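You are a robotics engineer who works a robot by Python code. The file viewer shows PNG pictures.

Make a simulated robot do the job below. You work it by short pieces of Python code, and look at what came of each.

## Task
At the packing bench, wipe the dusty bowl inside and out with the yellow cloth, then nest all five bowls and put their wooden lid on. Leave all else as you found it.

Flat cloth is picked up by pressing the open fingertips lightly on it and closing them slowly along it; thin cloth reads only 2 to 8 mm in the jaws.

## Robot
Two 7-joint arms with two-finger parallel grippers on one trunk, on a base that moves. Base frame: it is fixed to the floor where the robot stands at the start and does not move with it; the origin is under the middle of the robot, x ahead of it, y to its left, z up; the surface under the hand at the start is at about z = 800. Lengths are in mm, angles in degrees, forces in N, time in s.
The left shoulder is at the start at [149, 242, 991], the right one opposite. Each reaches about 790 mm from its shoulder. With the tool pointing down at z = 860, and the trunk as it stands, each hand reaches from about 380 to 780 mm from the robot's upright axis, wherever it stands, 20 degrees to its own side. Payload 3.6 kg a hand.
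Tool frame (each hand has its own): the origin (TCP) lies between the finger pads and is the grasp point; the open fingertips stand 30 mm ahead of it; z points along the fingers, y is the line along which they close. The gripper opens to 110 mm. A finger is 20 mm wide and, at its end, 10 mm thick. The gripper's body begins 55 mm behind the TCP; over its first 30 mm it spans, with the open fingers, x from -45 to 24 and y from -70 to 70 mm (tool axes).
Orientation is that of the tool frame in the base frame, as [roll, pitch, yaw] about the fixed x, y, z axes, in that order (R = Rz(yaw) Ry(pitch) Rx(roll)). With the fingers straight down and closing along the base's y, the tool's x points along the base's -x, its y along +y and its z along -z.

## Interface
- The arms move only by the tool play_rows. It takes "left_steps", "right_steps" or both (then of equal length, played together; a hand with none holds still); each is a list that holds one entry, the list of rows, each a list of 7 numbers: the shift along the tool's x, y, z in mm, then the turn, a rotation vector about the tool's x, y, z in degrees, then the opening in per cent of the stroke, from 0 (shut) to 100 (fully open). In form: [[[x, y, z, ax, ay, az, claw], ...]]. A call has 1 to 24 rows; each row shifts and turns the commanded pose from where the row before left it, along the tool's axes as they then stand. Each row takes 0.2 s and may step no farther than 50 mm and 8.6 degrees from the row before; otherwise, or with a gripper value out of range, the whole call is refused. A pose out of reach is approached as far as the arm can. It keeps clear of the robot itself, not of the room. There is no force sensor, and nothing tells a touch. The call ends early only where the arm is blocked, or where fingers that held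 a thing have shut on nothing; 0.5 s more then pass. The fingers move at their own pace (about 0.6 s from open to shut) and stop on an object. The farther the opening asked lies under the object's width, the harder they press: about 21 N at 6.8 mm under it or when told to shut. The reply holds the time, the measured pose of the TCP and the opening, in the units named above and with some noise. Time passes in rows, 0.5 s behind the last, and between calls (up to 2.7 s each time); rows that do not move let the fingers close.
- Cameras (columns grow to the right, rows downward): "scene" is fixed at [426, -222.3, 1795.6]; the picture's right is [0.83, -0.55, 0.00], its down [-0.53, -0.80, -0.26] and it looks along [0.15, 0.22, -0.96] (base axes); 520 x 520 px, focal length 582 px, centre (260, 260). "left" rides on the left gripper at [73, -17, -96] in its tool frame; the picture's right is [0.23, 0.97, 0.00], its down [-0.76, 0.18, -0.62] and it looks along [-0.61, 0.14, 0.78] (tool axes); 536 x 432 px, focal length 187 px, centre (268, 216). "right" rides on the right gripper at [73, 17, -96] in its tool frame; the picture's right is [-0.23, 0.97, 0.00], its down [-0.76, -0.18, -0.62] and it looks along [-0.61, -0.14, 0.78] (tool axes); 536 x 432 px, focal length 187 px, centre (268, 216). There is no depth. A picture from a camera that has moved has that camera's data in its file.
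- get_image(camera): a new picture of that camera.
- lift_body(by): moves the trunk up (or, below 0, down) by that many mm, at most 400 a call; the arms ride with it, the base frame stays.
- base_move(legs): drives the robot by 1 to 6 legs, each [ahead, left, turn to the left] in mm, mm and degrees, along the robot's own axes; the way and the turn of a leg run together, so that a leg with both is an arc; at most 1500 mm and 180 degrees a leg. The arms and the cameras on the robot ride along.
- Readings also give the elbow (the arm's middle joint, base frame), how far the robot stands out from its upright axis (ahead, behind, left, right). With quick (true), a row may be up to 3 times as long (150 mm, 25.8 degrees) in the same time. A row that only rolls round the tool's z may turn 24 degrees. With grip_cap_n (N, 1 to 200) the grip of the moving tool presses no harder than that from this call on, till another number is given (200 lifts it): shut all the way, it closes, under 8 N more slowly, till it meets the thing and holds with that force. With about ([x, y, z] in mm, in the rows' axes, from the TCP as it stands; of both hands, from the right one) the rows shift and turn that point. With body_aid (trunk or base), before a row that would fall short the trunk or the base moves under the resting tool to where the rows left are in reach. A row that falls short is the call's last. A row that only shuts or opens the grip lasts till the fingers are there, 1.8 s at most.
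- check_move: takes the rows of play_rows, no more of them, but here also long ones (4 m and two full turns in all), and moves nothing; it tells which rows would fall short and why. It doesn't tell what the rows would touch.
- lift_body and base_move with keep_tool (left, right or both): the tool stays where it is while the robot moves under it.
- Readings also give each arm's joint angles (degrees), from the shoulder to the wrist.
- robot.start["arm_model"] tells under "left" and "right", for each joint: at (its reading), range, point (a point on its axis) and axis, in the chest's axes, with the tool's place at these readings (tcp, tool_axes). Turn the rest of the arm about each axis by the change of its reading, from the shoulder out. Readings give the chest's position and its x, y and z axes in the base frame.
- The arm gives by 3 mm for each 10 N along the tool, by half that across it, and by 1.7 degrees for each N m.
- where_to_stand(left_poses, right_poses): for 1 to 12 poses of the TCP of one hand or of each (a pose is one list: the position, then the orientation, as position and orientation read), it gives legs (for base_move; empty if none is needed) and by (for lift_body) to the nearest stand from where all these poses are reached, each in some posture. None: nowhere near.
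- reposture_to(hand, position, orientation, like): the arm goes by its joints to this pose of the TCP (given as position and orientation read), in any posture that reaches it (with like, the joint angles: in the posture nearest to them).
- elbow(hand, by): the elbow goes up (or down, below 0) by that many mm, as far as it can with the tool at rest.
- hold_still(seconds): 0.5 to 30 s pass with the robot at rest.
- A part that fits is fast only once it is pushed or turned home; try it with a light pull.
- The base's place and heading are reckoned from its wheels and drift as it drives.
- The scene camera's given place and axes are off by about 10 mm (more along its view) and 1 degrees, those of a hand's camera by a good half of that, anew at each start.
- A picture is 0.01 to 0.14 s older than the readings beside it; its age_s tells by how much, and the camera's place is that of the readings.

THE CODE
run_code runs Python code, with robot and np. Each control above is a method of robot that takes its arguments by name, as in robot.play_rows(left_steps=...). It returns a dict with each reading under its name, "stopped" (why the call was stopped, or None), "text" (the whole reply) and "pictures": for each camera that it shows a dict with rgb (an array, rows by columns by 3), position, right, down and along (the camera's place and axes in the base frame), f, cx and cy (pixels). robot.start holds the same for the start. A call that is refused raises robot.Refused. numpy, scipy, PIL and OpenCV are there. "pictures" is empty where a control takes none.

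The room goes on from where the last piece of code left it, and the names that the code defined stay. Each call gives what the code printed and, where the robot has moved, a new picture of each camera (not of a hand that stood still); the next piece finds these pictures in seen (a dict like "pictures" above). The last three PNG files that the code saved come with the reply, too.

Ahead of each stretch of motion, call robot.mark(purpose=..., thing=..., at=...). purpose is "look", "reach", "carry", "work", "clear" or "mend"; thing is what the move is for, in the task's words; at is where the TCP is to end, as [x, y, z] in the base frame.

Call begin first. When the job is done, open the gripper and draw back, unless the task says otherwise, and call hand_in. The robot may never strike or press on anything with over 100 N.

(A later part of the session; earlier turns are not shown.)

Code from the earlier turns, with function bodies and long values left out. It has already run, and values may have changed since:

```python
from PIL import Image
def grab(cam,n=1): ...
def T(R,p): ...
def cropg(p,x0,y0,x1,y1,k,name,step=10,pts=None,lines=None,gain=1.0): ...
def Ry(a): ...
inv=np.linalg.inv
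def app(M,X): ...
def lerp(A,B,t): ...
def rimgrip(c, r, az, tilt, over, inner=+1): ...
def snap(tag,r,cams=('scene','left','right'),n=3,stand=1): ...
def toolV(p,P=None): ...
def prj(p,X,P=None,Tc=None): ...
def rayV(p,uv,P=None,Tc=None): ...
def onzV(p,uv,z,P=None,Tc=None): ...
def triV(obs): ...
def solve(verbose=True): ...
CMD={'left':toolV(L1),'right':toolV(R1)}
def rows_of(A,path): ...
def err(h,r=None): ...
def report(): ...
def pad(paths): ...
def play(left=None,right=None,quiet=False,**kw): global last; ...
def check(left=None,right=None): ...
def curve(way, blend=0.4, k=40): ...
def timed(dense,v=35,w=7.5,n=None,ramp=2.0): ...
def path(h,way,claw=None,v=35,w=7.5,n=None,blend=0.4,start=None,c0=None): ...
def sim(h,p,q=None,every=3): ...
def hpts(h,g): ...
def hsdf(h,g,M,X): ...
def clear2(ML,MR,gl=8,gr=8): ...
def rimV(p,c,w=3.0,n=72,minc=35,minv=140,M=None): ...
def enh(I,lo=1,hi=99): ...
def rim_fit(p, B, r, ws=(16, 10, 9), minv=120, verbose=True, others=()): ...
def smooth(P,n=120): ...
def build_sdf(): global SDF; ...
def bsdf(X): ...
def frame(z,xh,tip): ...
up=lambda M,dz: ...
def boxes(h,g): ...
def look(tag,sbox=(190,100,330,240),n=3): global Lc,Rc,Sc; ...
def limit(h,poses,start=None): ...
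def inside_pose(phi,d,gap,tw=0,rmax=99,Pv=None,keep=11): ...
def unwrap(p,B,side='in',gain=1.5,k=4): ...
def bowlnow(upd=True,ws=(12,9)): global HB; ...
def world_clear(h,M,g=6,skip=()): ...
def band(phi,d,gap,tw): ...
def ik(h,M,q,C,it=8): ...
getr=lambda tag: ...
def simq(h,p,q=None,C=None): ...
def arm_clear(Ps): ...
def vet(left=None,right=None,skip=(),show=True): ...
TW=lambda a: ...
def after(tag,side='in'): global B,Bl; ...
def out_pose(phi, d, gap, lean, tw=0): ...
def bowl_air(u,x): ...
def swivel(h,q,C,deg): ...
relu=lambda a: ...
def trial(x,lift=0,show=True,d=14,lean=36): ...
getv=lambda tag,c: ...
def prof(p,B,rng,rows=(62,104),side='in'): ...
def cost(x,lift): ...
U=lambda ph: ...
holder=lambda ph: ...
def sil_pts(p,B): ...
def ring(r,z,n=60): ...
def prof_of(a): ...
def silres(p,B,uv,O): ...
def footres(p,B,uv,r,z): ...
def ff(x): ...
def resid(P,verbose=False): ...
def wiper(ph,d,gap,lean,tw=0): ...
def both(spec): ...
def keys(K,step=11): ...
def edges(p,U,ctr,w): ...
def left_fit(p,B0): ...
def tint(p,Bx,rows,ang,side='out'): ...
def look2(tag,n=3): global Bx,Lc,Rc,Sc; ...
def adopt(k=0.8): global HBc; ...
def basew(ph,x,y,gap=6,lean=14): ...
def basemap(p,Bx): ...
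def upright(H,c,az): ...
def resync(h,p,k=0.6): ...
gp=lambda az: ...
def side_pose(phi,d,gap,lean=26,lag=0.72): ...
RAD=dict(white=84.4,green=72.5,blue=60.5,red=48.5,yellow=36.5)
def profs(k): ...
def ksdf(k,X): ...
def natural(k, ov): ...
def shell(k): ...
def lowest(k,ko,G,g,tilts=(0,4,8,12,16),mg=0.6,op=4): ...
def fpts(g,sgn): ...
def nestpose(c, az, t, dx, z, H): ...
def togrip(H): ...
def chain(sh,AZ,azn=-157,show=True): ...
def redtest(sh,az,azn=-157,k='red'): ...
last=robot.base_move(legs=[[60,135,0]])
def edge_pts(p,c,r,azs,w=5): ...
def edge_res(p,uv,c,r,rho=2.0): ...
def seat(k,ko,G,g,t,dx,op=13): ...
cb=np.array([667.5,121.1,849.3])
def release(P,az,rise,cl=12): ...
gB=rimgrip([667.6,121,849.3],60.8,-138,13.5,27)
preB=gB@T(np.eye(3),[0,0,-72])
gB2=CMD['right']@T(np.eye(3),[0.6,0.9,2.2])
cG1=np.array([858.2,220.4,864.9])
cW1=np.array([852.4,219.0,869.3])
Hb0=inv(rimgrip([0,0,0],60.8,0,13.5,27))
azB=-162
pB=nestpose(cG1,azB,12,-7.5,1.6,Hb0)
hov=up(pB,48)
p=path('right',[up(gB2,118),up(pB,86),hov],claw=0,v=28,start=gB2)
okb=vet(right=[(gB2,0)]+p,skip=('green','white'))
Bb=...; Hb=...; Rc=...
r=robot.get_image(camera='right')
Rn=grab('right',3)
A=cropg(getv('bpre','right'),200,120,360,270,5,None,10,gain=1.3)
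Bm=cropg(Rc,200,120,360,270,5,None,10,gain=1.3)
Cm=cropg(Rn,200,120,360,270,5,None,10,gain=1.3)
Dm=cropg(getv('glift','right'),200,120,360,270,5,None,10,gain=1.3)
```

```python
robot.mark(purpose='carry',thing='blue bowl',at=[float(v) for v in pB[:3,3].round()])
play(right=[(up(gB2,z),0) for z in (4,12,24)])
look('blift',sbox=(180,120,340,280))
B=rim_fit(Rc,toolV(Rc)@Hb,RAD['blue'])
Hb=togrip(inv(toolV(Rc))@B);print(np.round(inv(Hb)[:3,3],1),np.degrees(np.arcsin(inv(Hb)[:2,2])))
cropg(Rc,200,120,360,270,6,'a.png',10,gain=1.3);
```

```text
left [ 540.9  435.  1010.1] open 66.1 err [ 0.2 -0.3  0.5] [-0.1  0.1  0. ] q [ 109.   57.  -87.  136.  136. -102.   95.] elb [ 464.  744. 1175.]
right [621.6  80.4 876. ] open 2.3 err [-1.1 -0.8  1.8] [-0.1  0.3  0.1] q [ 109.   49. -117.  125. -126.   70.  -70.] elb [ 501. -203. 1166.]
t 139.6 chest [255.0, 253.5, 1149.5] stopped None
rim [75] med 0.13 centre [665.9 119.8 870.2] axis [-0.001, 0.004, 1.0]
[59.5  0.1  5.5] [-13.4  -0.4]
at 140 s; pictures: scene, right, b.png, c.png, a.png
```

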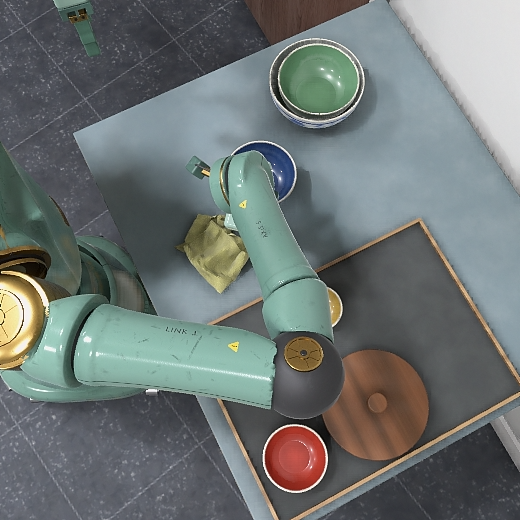

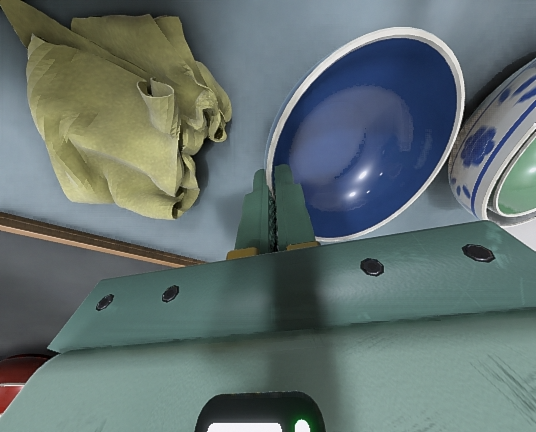

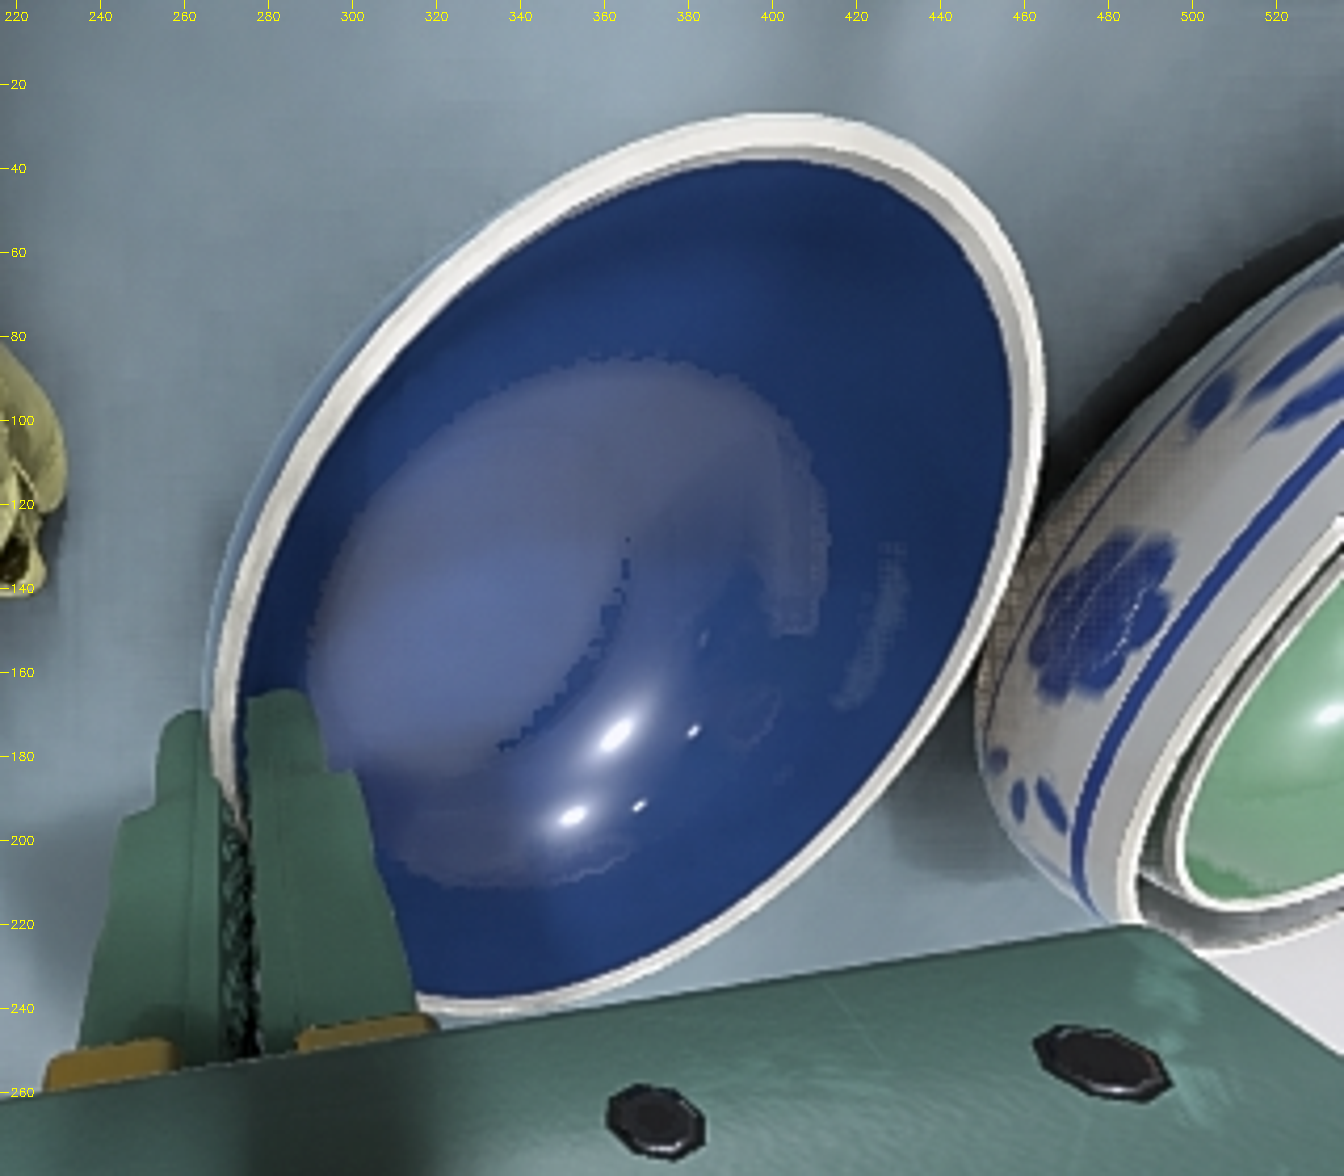

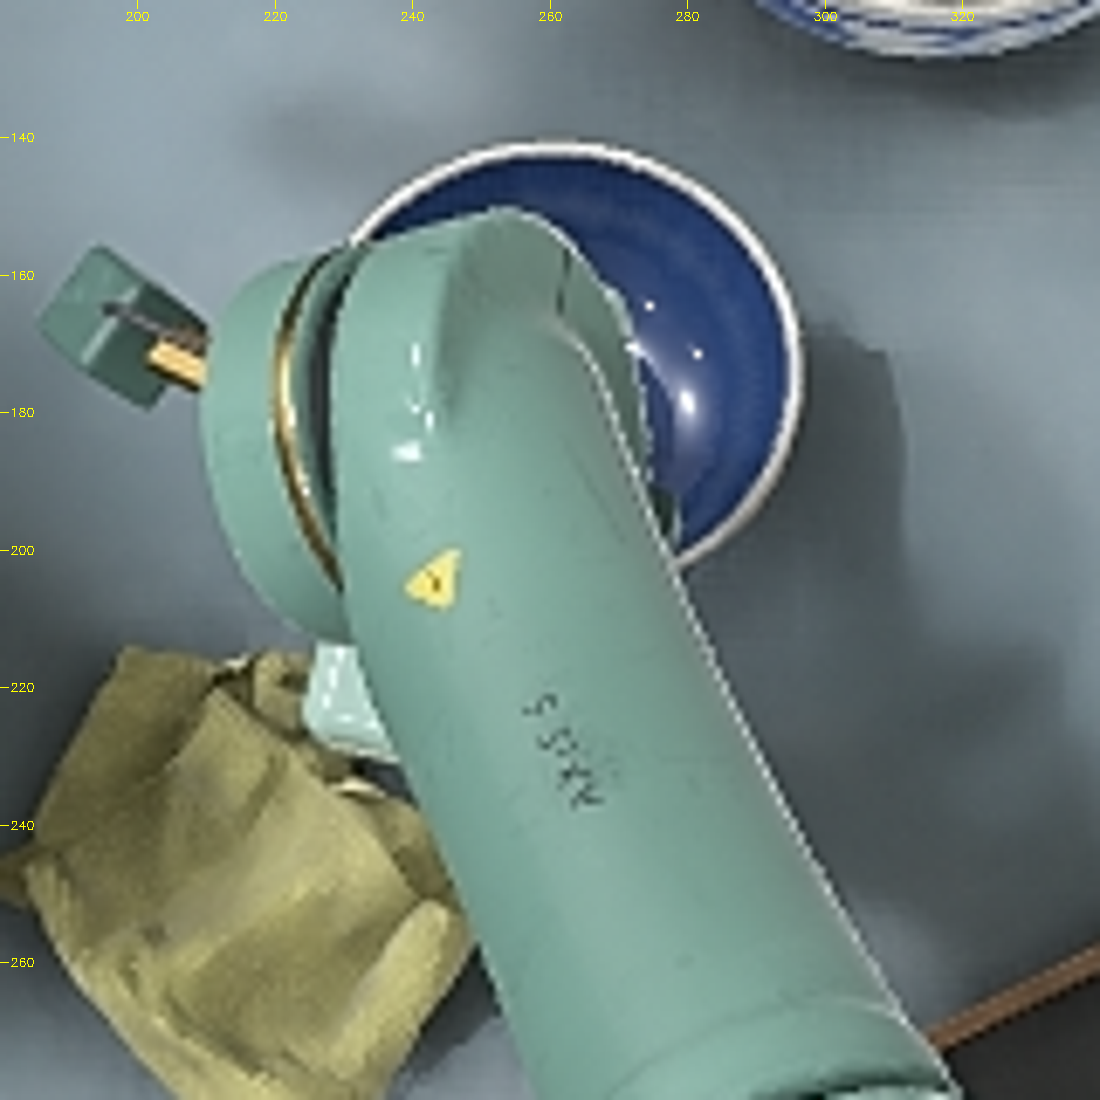

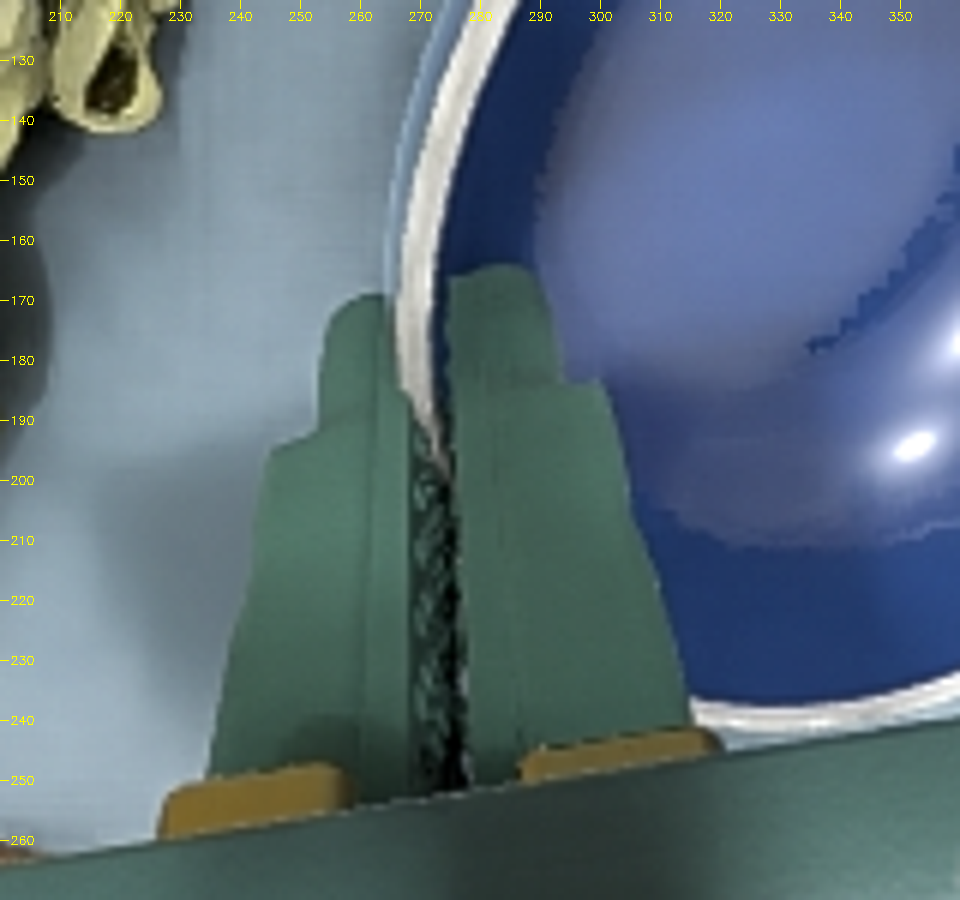

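```python
pB=nestpose(cG1,azB,12,-7.2,1.6,Hb)
p=path('right',[up(gB2,112),up(pB,84),up(pB,28)],claw=0,v=28)
for M,c in p:
    Y=app(M@Hb,shell('blue'));print(M[:3,3].round(),'low',Y[:,2].min().round(),round(ksdf('white',Y-cW1).min(),1),round(ksdf('green',Y-cG1).min(),1))
if vet(right=p,skip=('green','white')):
    robot.mark(purpose='carry',thing='blue bowl',at=[float(v) for v in pB[:3,3].round()])
    play(right=p)
    look('bhov',sbox=(240,10,400,170))
    B=rim_fit(Rc,toolV(Rc)@Hb,RAD['blue'],ws=(9,8))
    Hb=togrip(inv(toolV(Rc))@B);print(np.round(inv(Hb)[:3,3],1),np.degrees(np.arcsin(inv(Hb)[:2,2])))
    cropg(Rc,216,0,536,280,4.2,'b.png',20,pts=np.vstack([prj(Rc,ring(84.4,0)+cW1),prj(Rc,ring(RAD['green'],0)+cG1)]))
```

```text
[623.  81. 884.] low 828.0 61.1 79.1
[623.  81. 902.] low 847.0 63.7 81.9
[623.  81. 930.] low 875.0 71.8 89.7
[636.  90. 951.] low 895.0 67.5 84.4
[659. 105. 960.] low 901.0 53.2 68.4
[682. 120. 964.] low 903.0 38.2 52.1
[705. 135. 965.] low 902.0 30.7 37.1
[728. 151. 966.] low 900.0 31.2 34.1
[752. 166. 966.] low 898.0 33.2 35.1
[775. 181. 965.] low 895.0 37.0 36.2
[798. 197. 960.] low 888.0 46.1 39.4
[811. 205. 940.] low 867.0 23.6 22.0
[811. 205. 922.] low 848.0 14.2 11.0
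[811. 205. 912.] low 839.0 10.7 6.9
rows 14 hand-hand (np.float64(186.2), 'body', 'cam', 6)
right ik 0.0 margins [52. 26. 30. 17. 39. 71. 82.] arm 174 white hand (122.1, 'bench', 'body') end elbow [ 588.   22. 1160.]
left [ 540.2  435.  1011.2] open 66.1 err [-0.2 -0.2  1.3] [-0.1  0.1  0. ] q [ 109.   57.  -87.  136.  136. -102.   95.] elb [ 463.  745. 1176.]
right [810.1 203.2 912.2] open 2.3 err [-0.9 -1.6  0.3] [ 0.1  0.3 -0.1] q [ 105.    4. -111.   52. -100.   90.  -89.] elb [ 586.   22. 1162.]
t 142.9 chest [255.2, 253.6, 1149.6] stopped None
rim [71] med 0.19 centre [863.9 220.2 894.7] axis [0.204, 0.062, 0.977]
[59.1  0.1  5.4] [-13.4  -0.4]
at 143 s; pictures: scene, right, a.png, c.png, b.png
```

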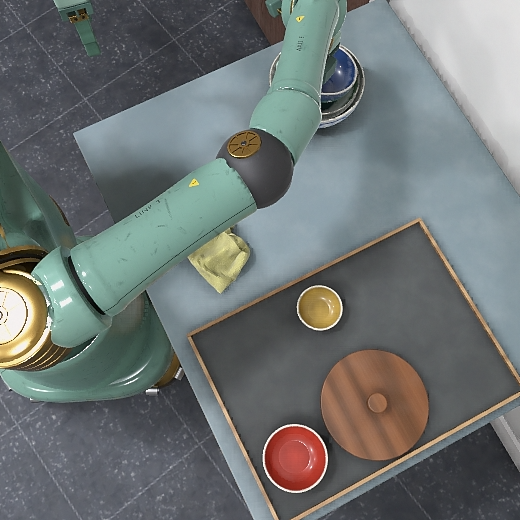

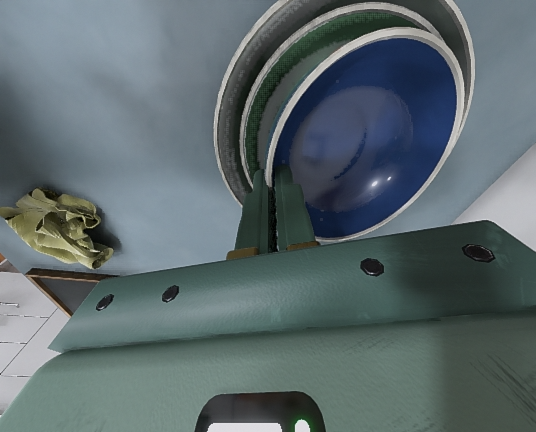

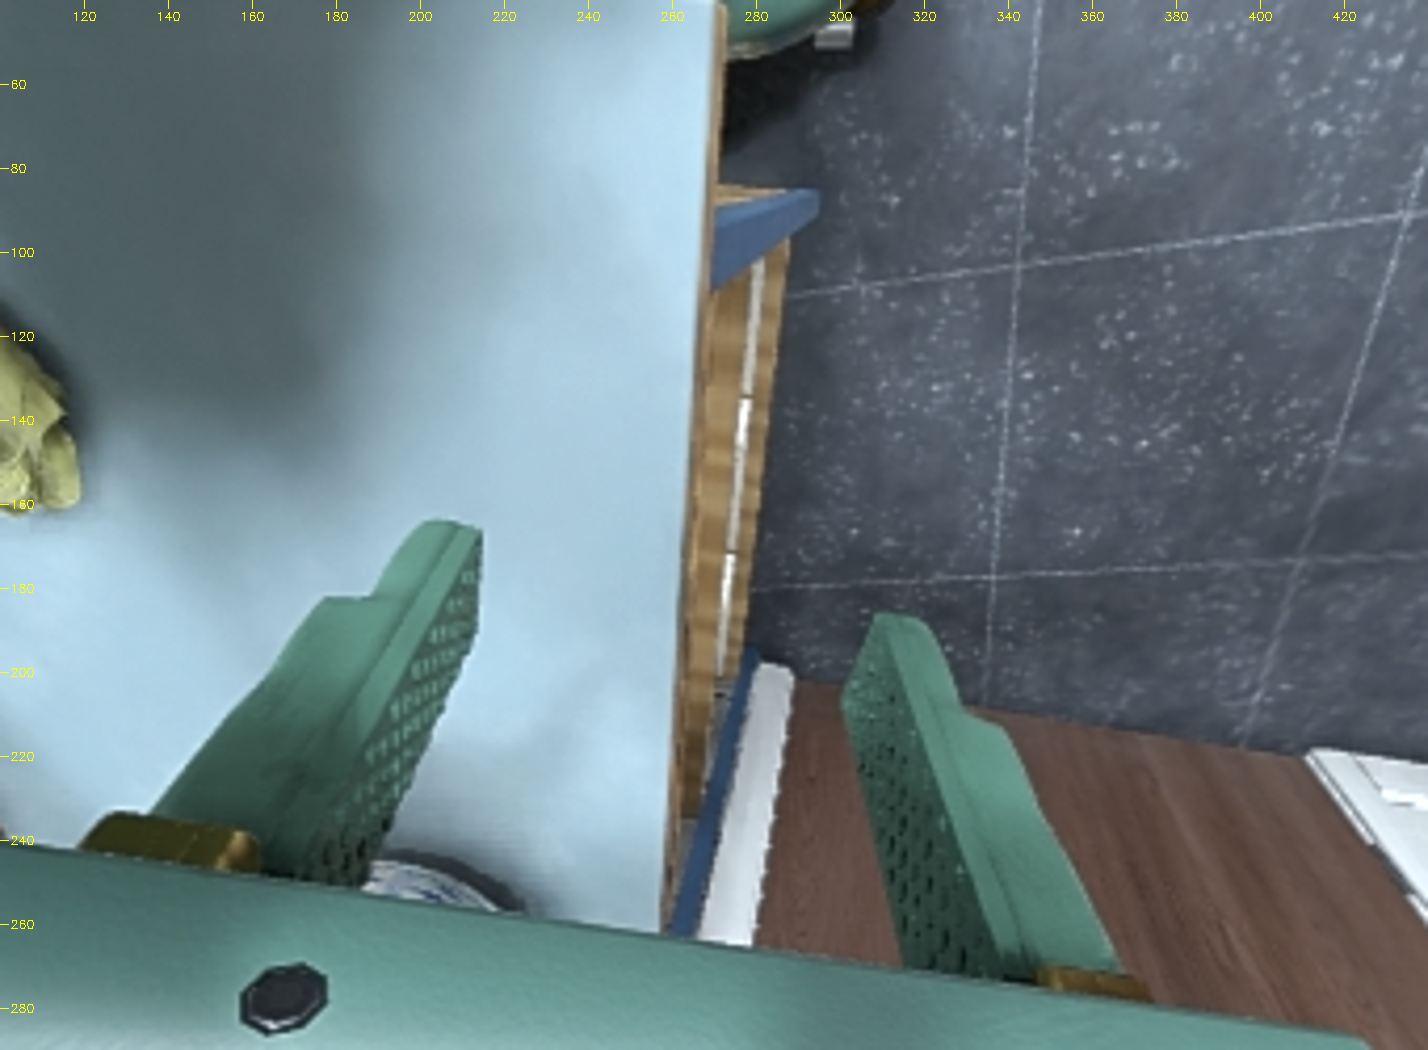

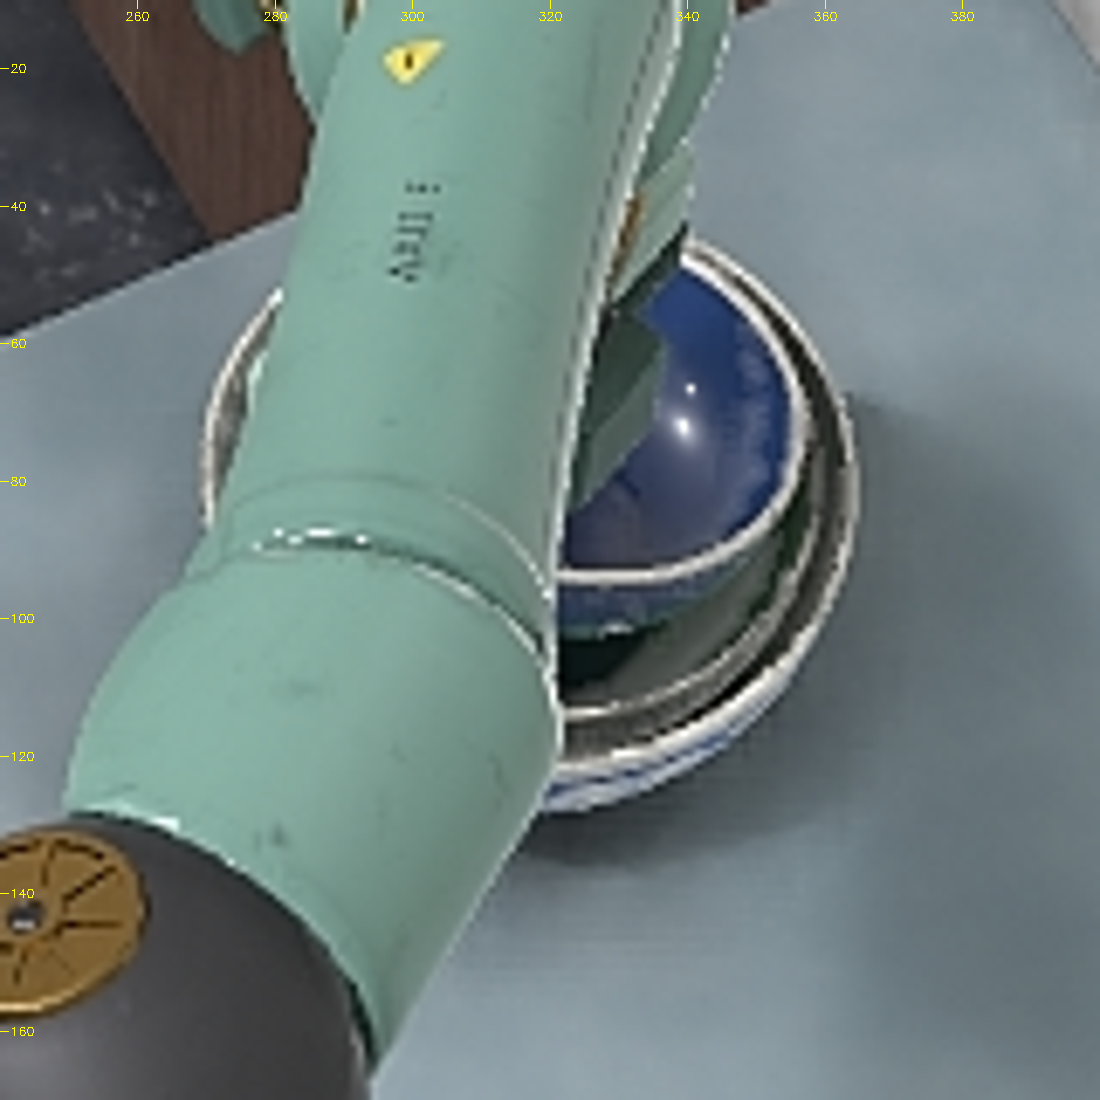

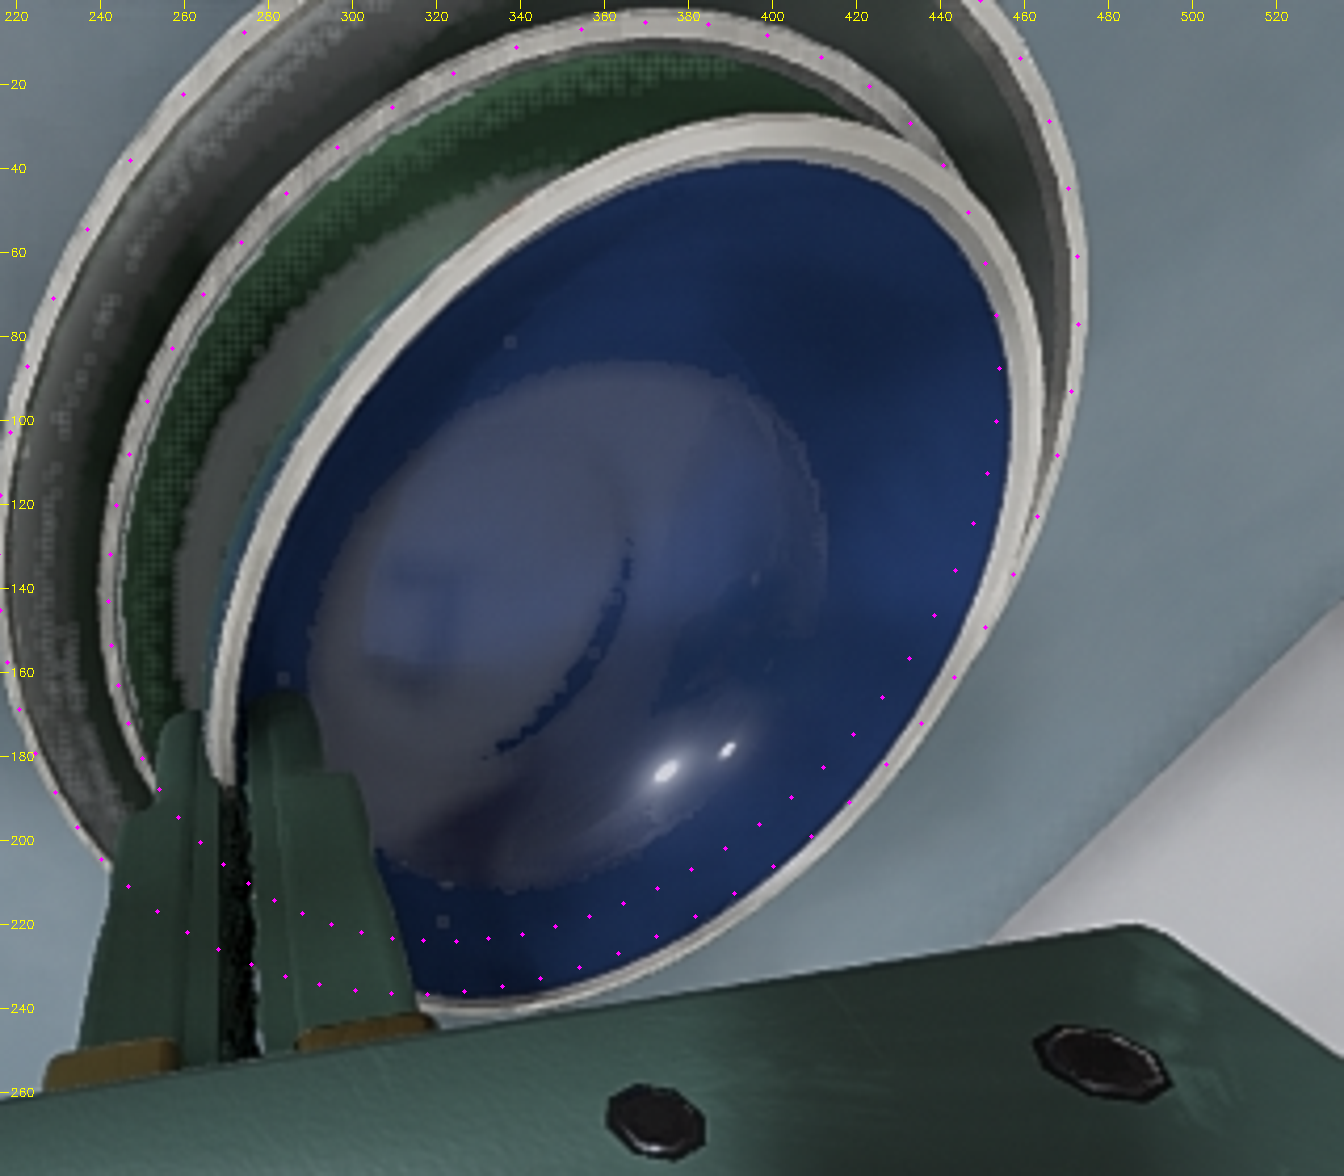

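```python
G=inv(Hb);seat('blue','green',G,2.3,12,-7.2)
def push_by(ko,M,g):
    F=app(M,fpts(g,-1));_,I=profs(ko);F=F[F[:,2]<1.5]
    return (np.hypot(F[:,0],F[:,1])-np.interp(-F[:,2],-I[:,1],I[:,0])).max()
M=T(Ry(-12),[-7.2,0,1.6])@G
print([(g,round(push_by('green',M,g),1)) for g in (2.3,13,20,24,28)],'tip z',app(M,fpts(20,-1))[:,2].min())
pB=nestpose(cG1+[0.7,1.5,-0.3],azB,12,-7.2,1.6,Hb)
A=CMD['right'].copy()
p=[(lerp(A,pB,t),0) for t in (0.25,0.55,0.8,0.94,1)]
play(right=p)
look('bset',sbox=(240,10,400,170))
B=rim_fit(Rc,toolV(Rc)@Hb,RAD['blue'],ws=(7,6))
print(np.round(inv(Hb)@inv(toolV(Rc))@B,3).tolist())
cropg(Rc,216,0,536,280,4.2,'b.png',20,pts=np.vstack([prj(Rc,ring(84.4,0)+cW1),prj(Rc,ring(RAD['green'],0)+cG1)]));
```

```text
12 -7.2 z 1.6 foot gap 0.0 side gap 1.3 finger 7.9 2.7 foot centre 3.1
[(2.3, np.float64(-8.0)), (13, np.float64(-2.7)), (20, np.float64(0.7)), (24, np.float64(2.7)), (28, np.float64(4.7))] tip z -8.891025772015844
left [ 540.1  434.9 1011.2] open 66.1 err [-0.3 -0.3  1.3] [-0.1  0.1  0. ] q [ 109.   57.  -87.  136.  136. -102.   95.] elb [ 463.  745. 1176.]
right [811.3 206.2 884.7] open 2.3 err [-0.7 -0.4  1.4] [ 0.   0.3 -0.4] q [ 102.    2. -112.   49. -100.   88.  -89.] elb [ 589.   23. 1143.]
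t 144.2 chest [255.0, 253.6, 1149.6] stopped None
rim [74] med 0.12 centre [864.6 223.2 867.2] axis [0.207, 0.06, 0.976]
[[1.0, 0.0, -0.005, 0.041], [0.0, 1.0, 0.004, 0.012], [0.005, -0.004, 1.0, -0.023], [0.0, 0.0, 0.0, 1.0]]
at 144 s; pictures: scene, right, a.png, c.png, b.png
```

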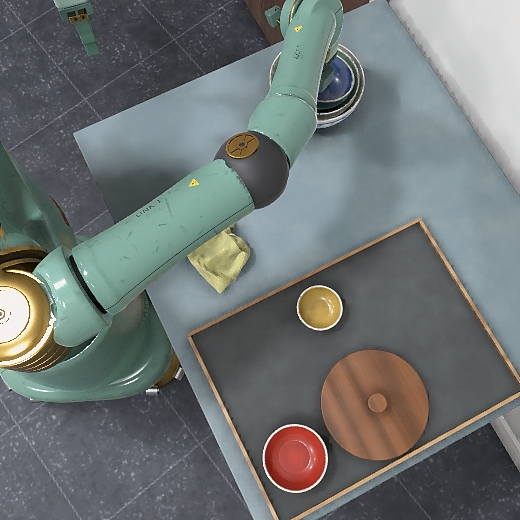

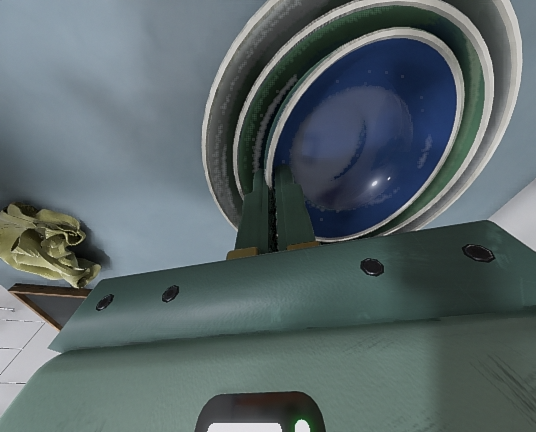

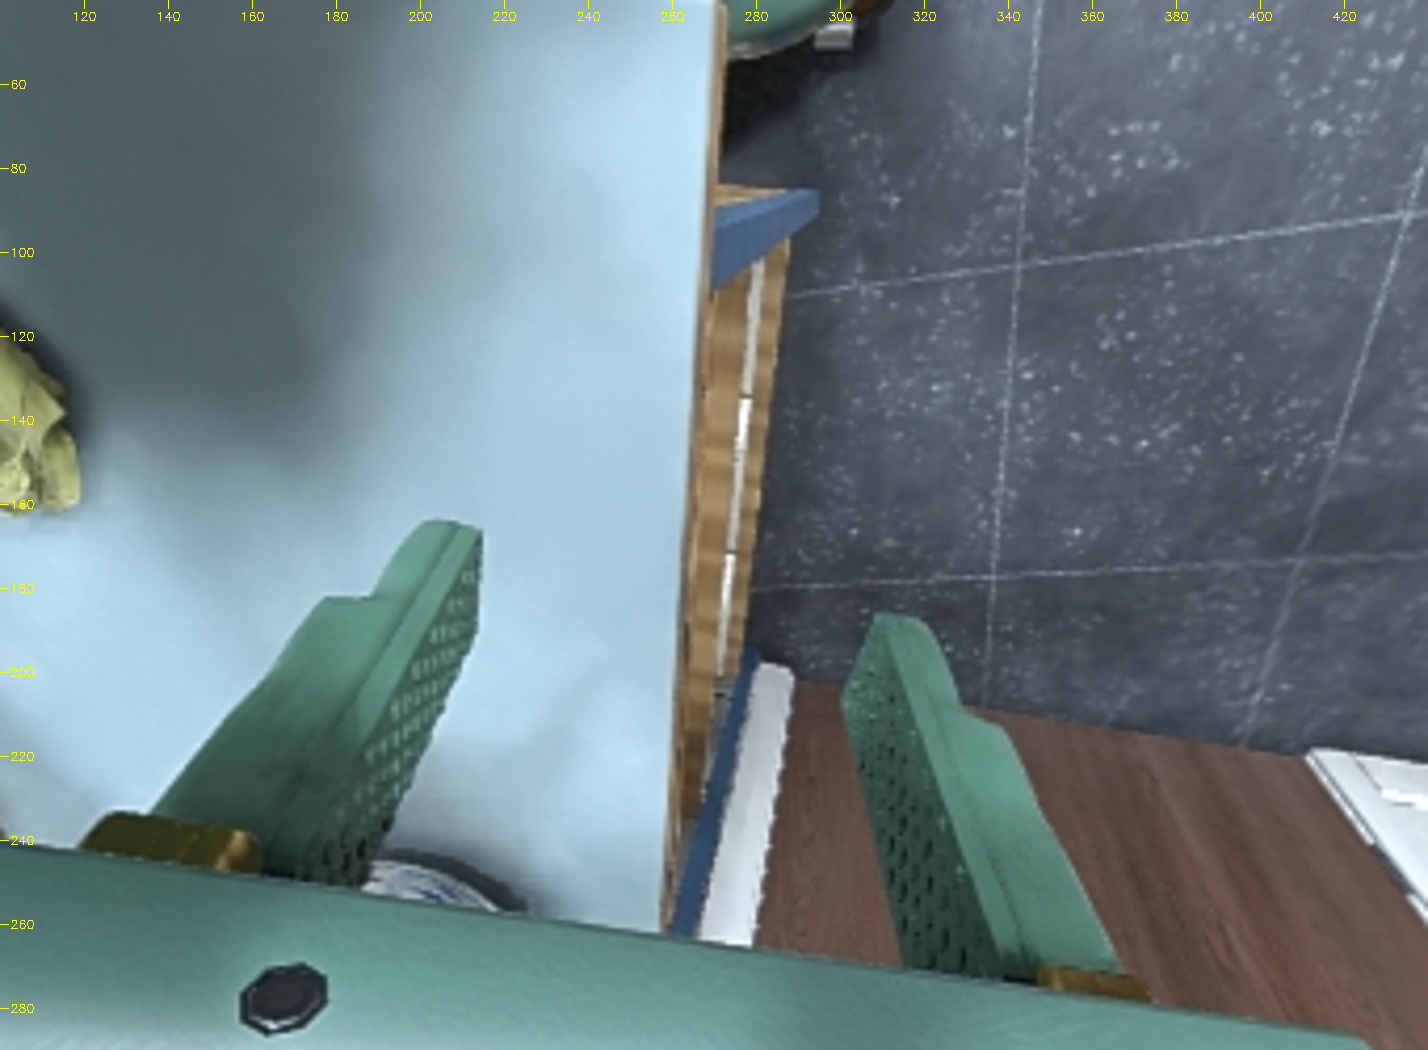

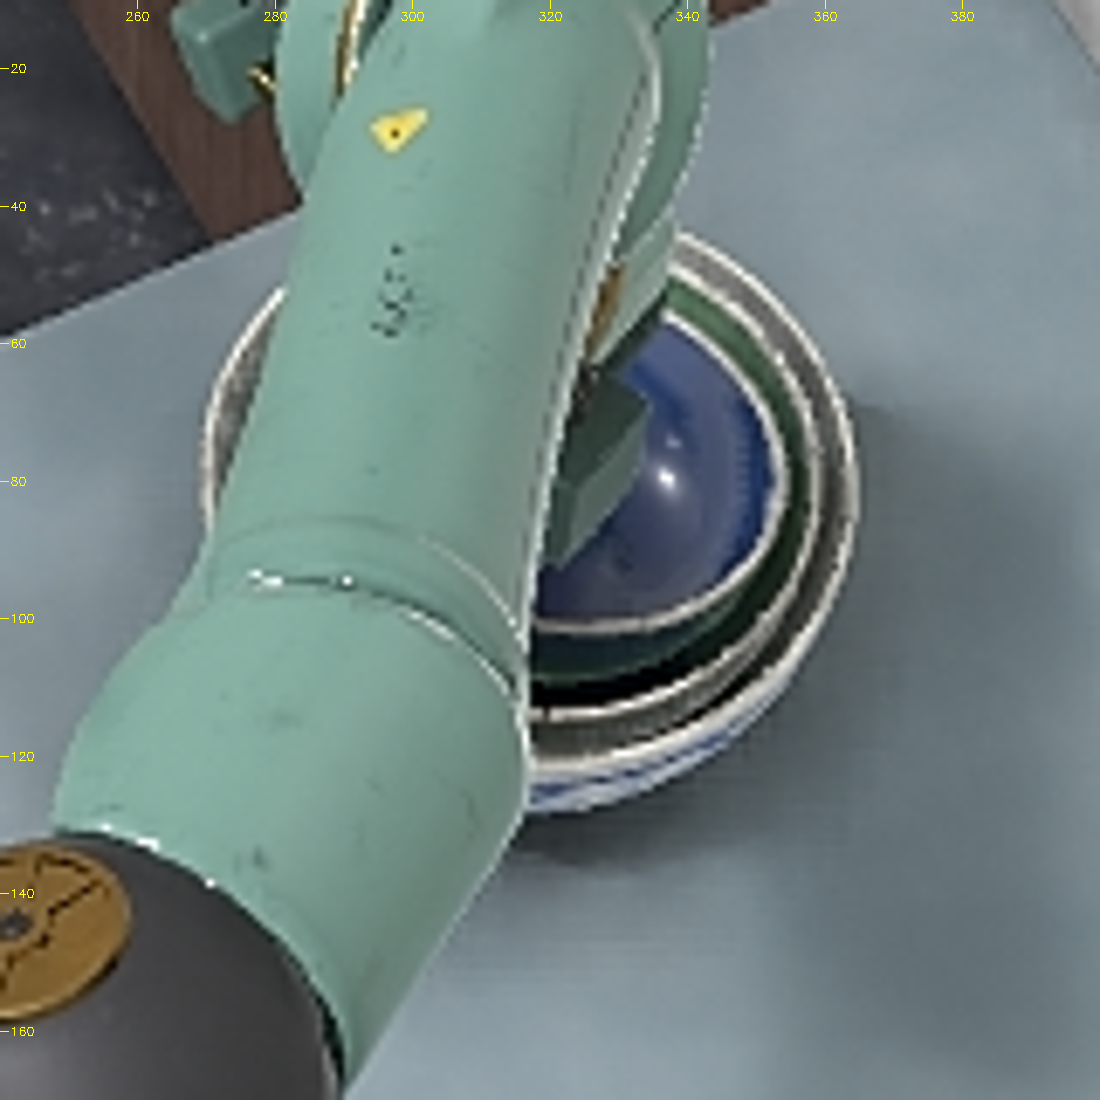

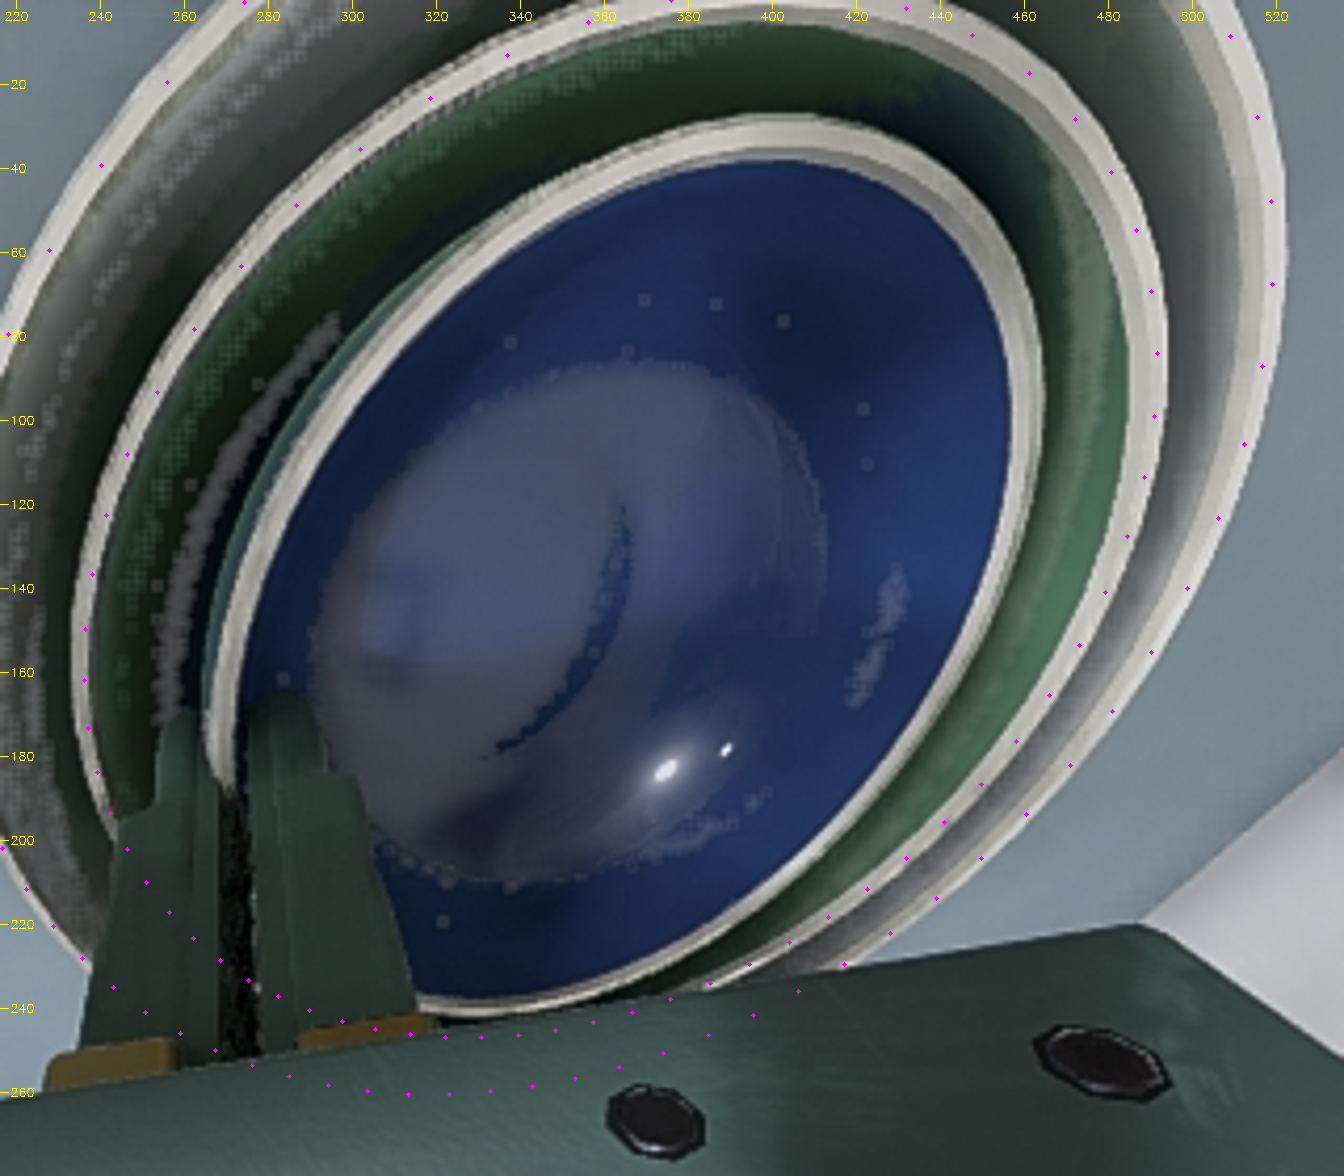

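```python
def atf(P,az):
    er=np.array([np.cos(np.radians(az)),np.sin(np.radians(az)),0])
    def at(o,z):
        M=P.copy();M[:3,3]+=er*o+[0,0,z];return M
    return at
at=atf(pB,azB)
rel=[(at(0.5,-1.5),12),(at(2,-2),21),(at(3.3,-1.5),21),(at(3.3,2),21),(at(3.3,12),21),(at(5,26),21)]
robot.mark(purpose='clear',thing='blue bowl',at=[float(v) for v in rel[-1][0][:3,3].round()])
play(right=rel)
look('brel',sbox=(240,10,400,170))
Bw=rim_fit(Rc,T(np.eye(3),cW1),84.4,ws=(6,5,5))
Bgn=rim_fit(Rc,T(np.eye(3),cW1+[1,0,-4.4]),RAD['green'],ws=(7,6,5,5))
Bbn=rim_fit(Rc,T(np.eye(3),cW1+[3,1,-9]),RAD['blue'],ws=(7,6,5,5))
cropg(Rc,170,0,510,280,4,'a.png',20);
```

```text
left [ 540.   435.  1011.2] open 66.1 err [-0.4 -0.2  1.4] [-0.1  0.1  0. ] q [ 109.   57.  -87.  136.  136. -102.   95.] elb [ 463.  745. 1176.]
right [807.7 205.7 910.7] open 23.5 err [0.3 0.4 1.3] [0.  0.3 0.2] q [ 105.    4. -111.   53. -100.   90.  -89.] elb [ 589.   20. 1158.]
t 145.9 chest [254.9, 253.7, 1149.6] stopped None
rim [63] med 0.13 centre [851.9 219.2 869.7] axis [0.006, 0.001, 1.0]
rim [74] med 0.17 centre [850.6 218.7 865.3] axis [0.01, -0.003, 1.0]
rim [72] med 0.1 centre [853.3 219.9 860.5] axis [0.005, 0.003, 1.0]
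at 146 s; pictures: scene, right, b.png, c.png, a.png
```

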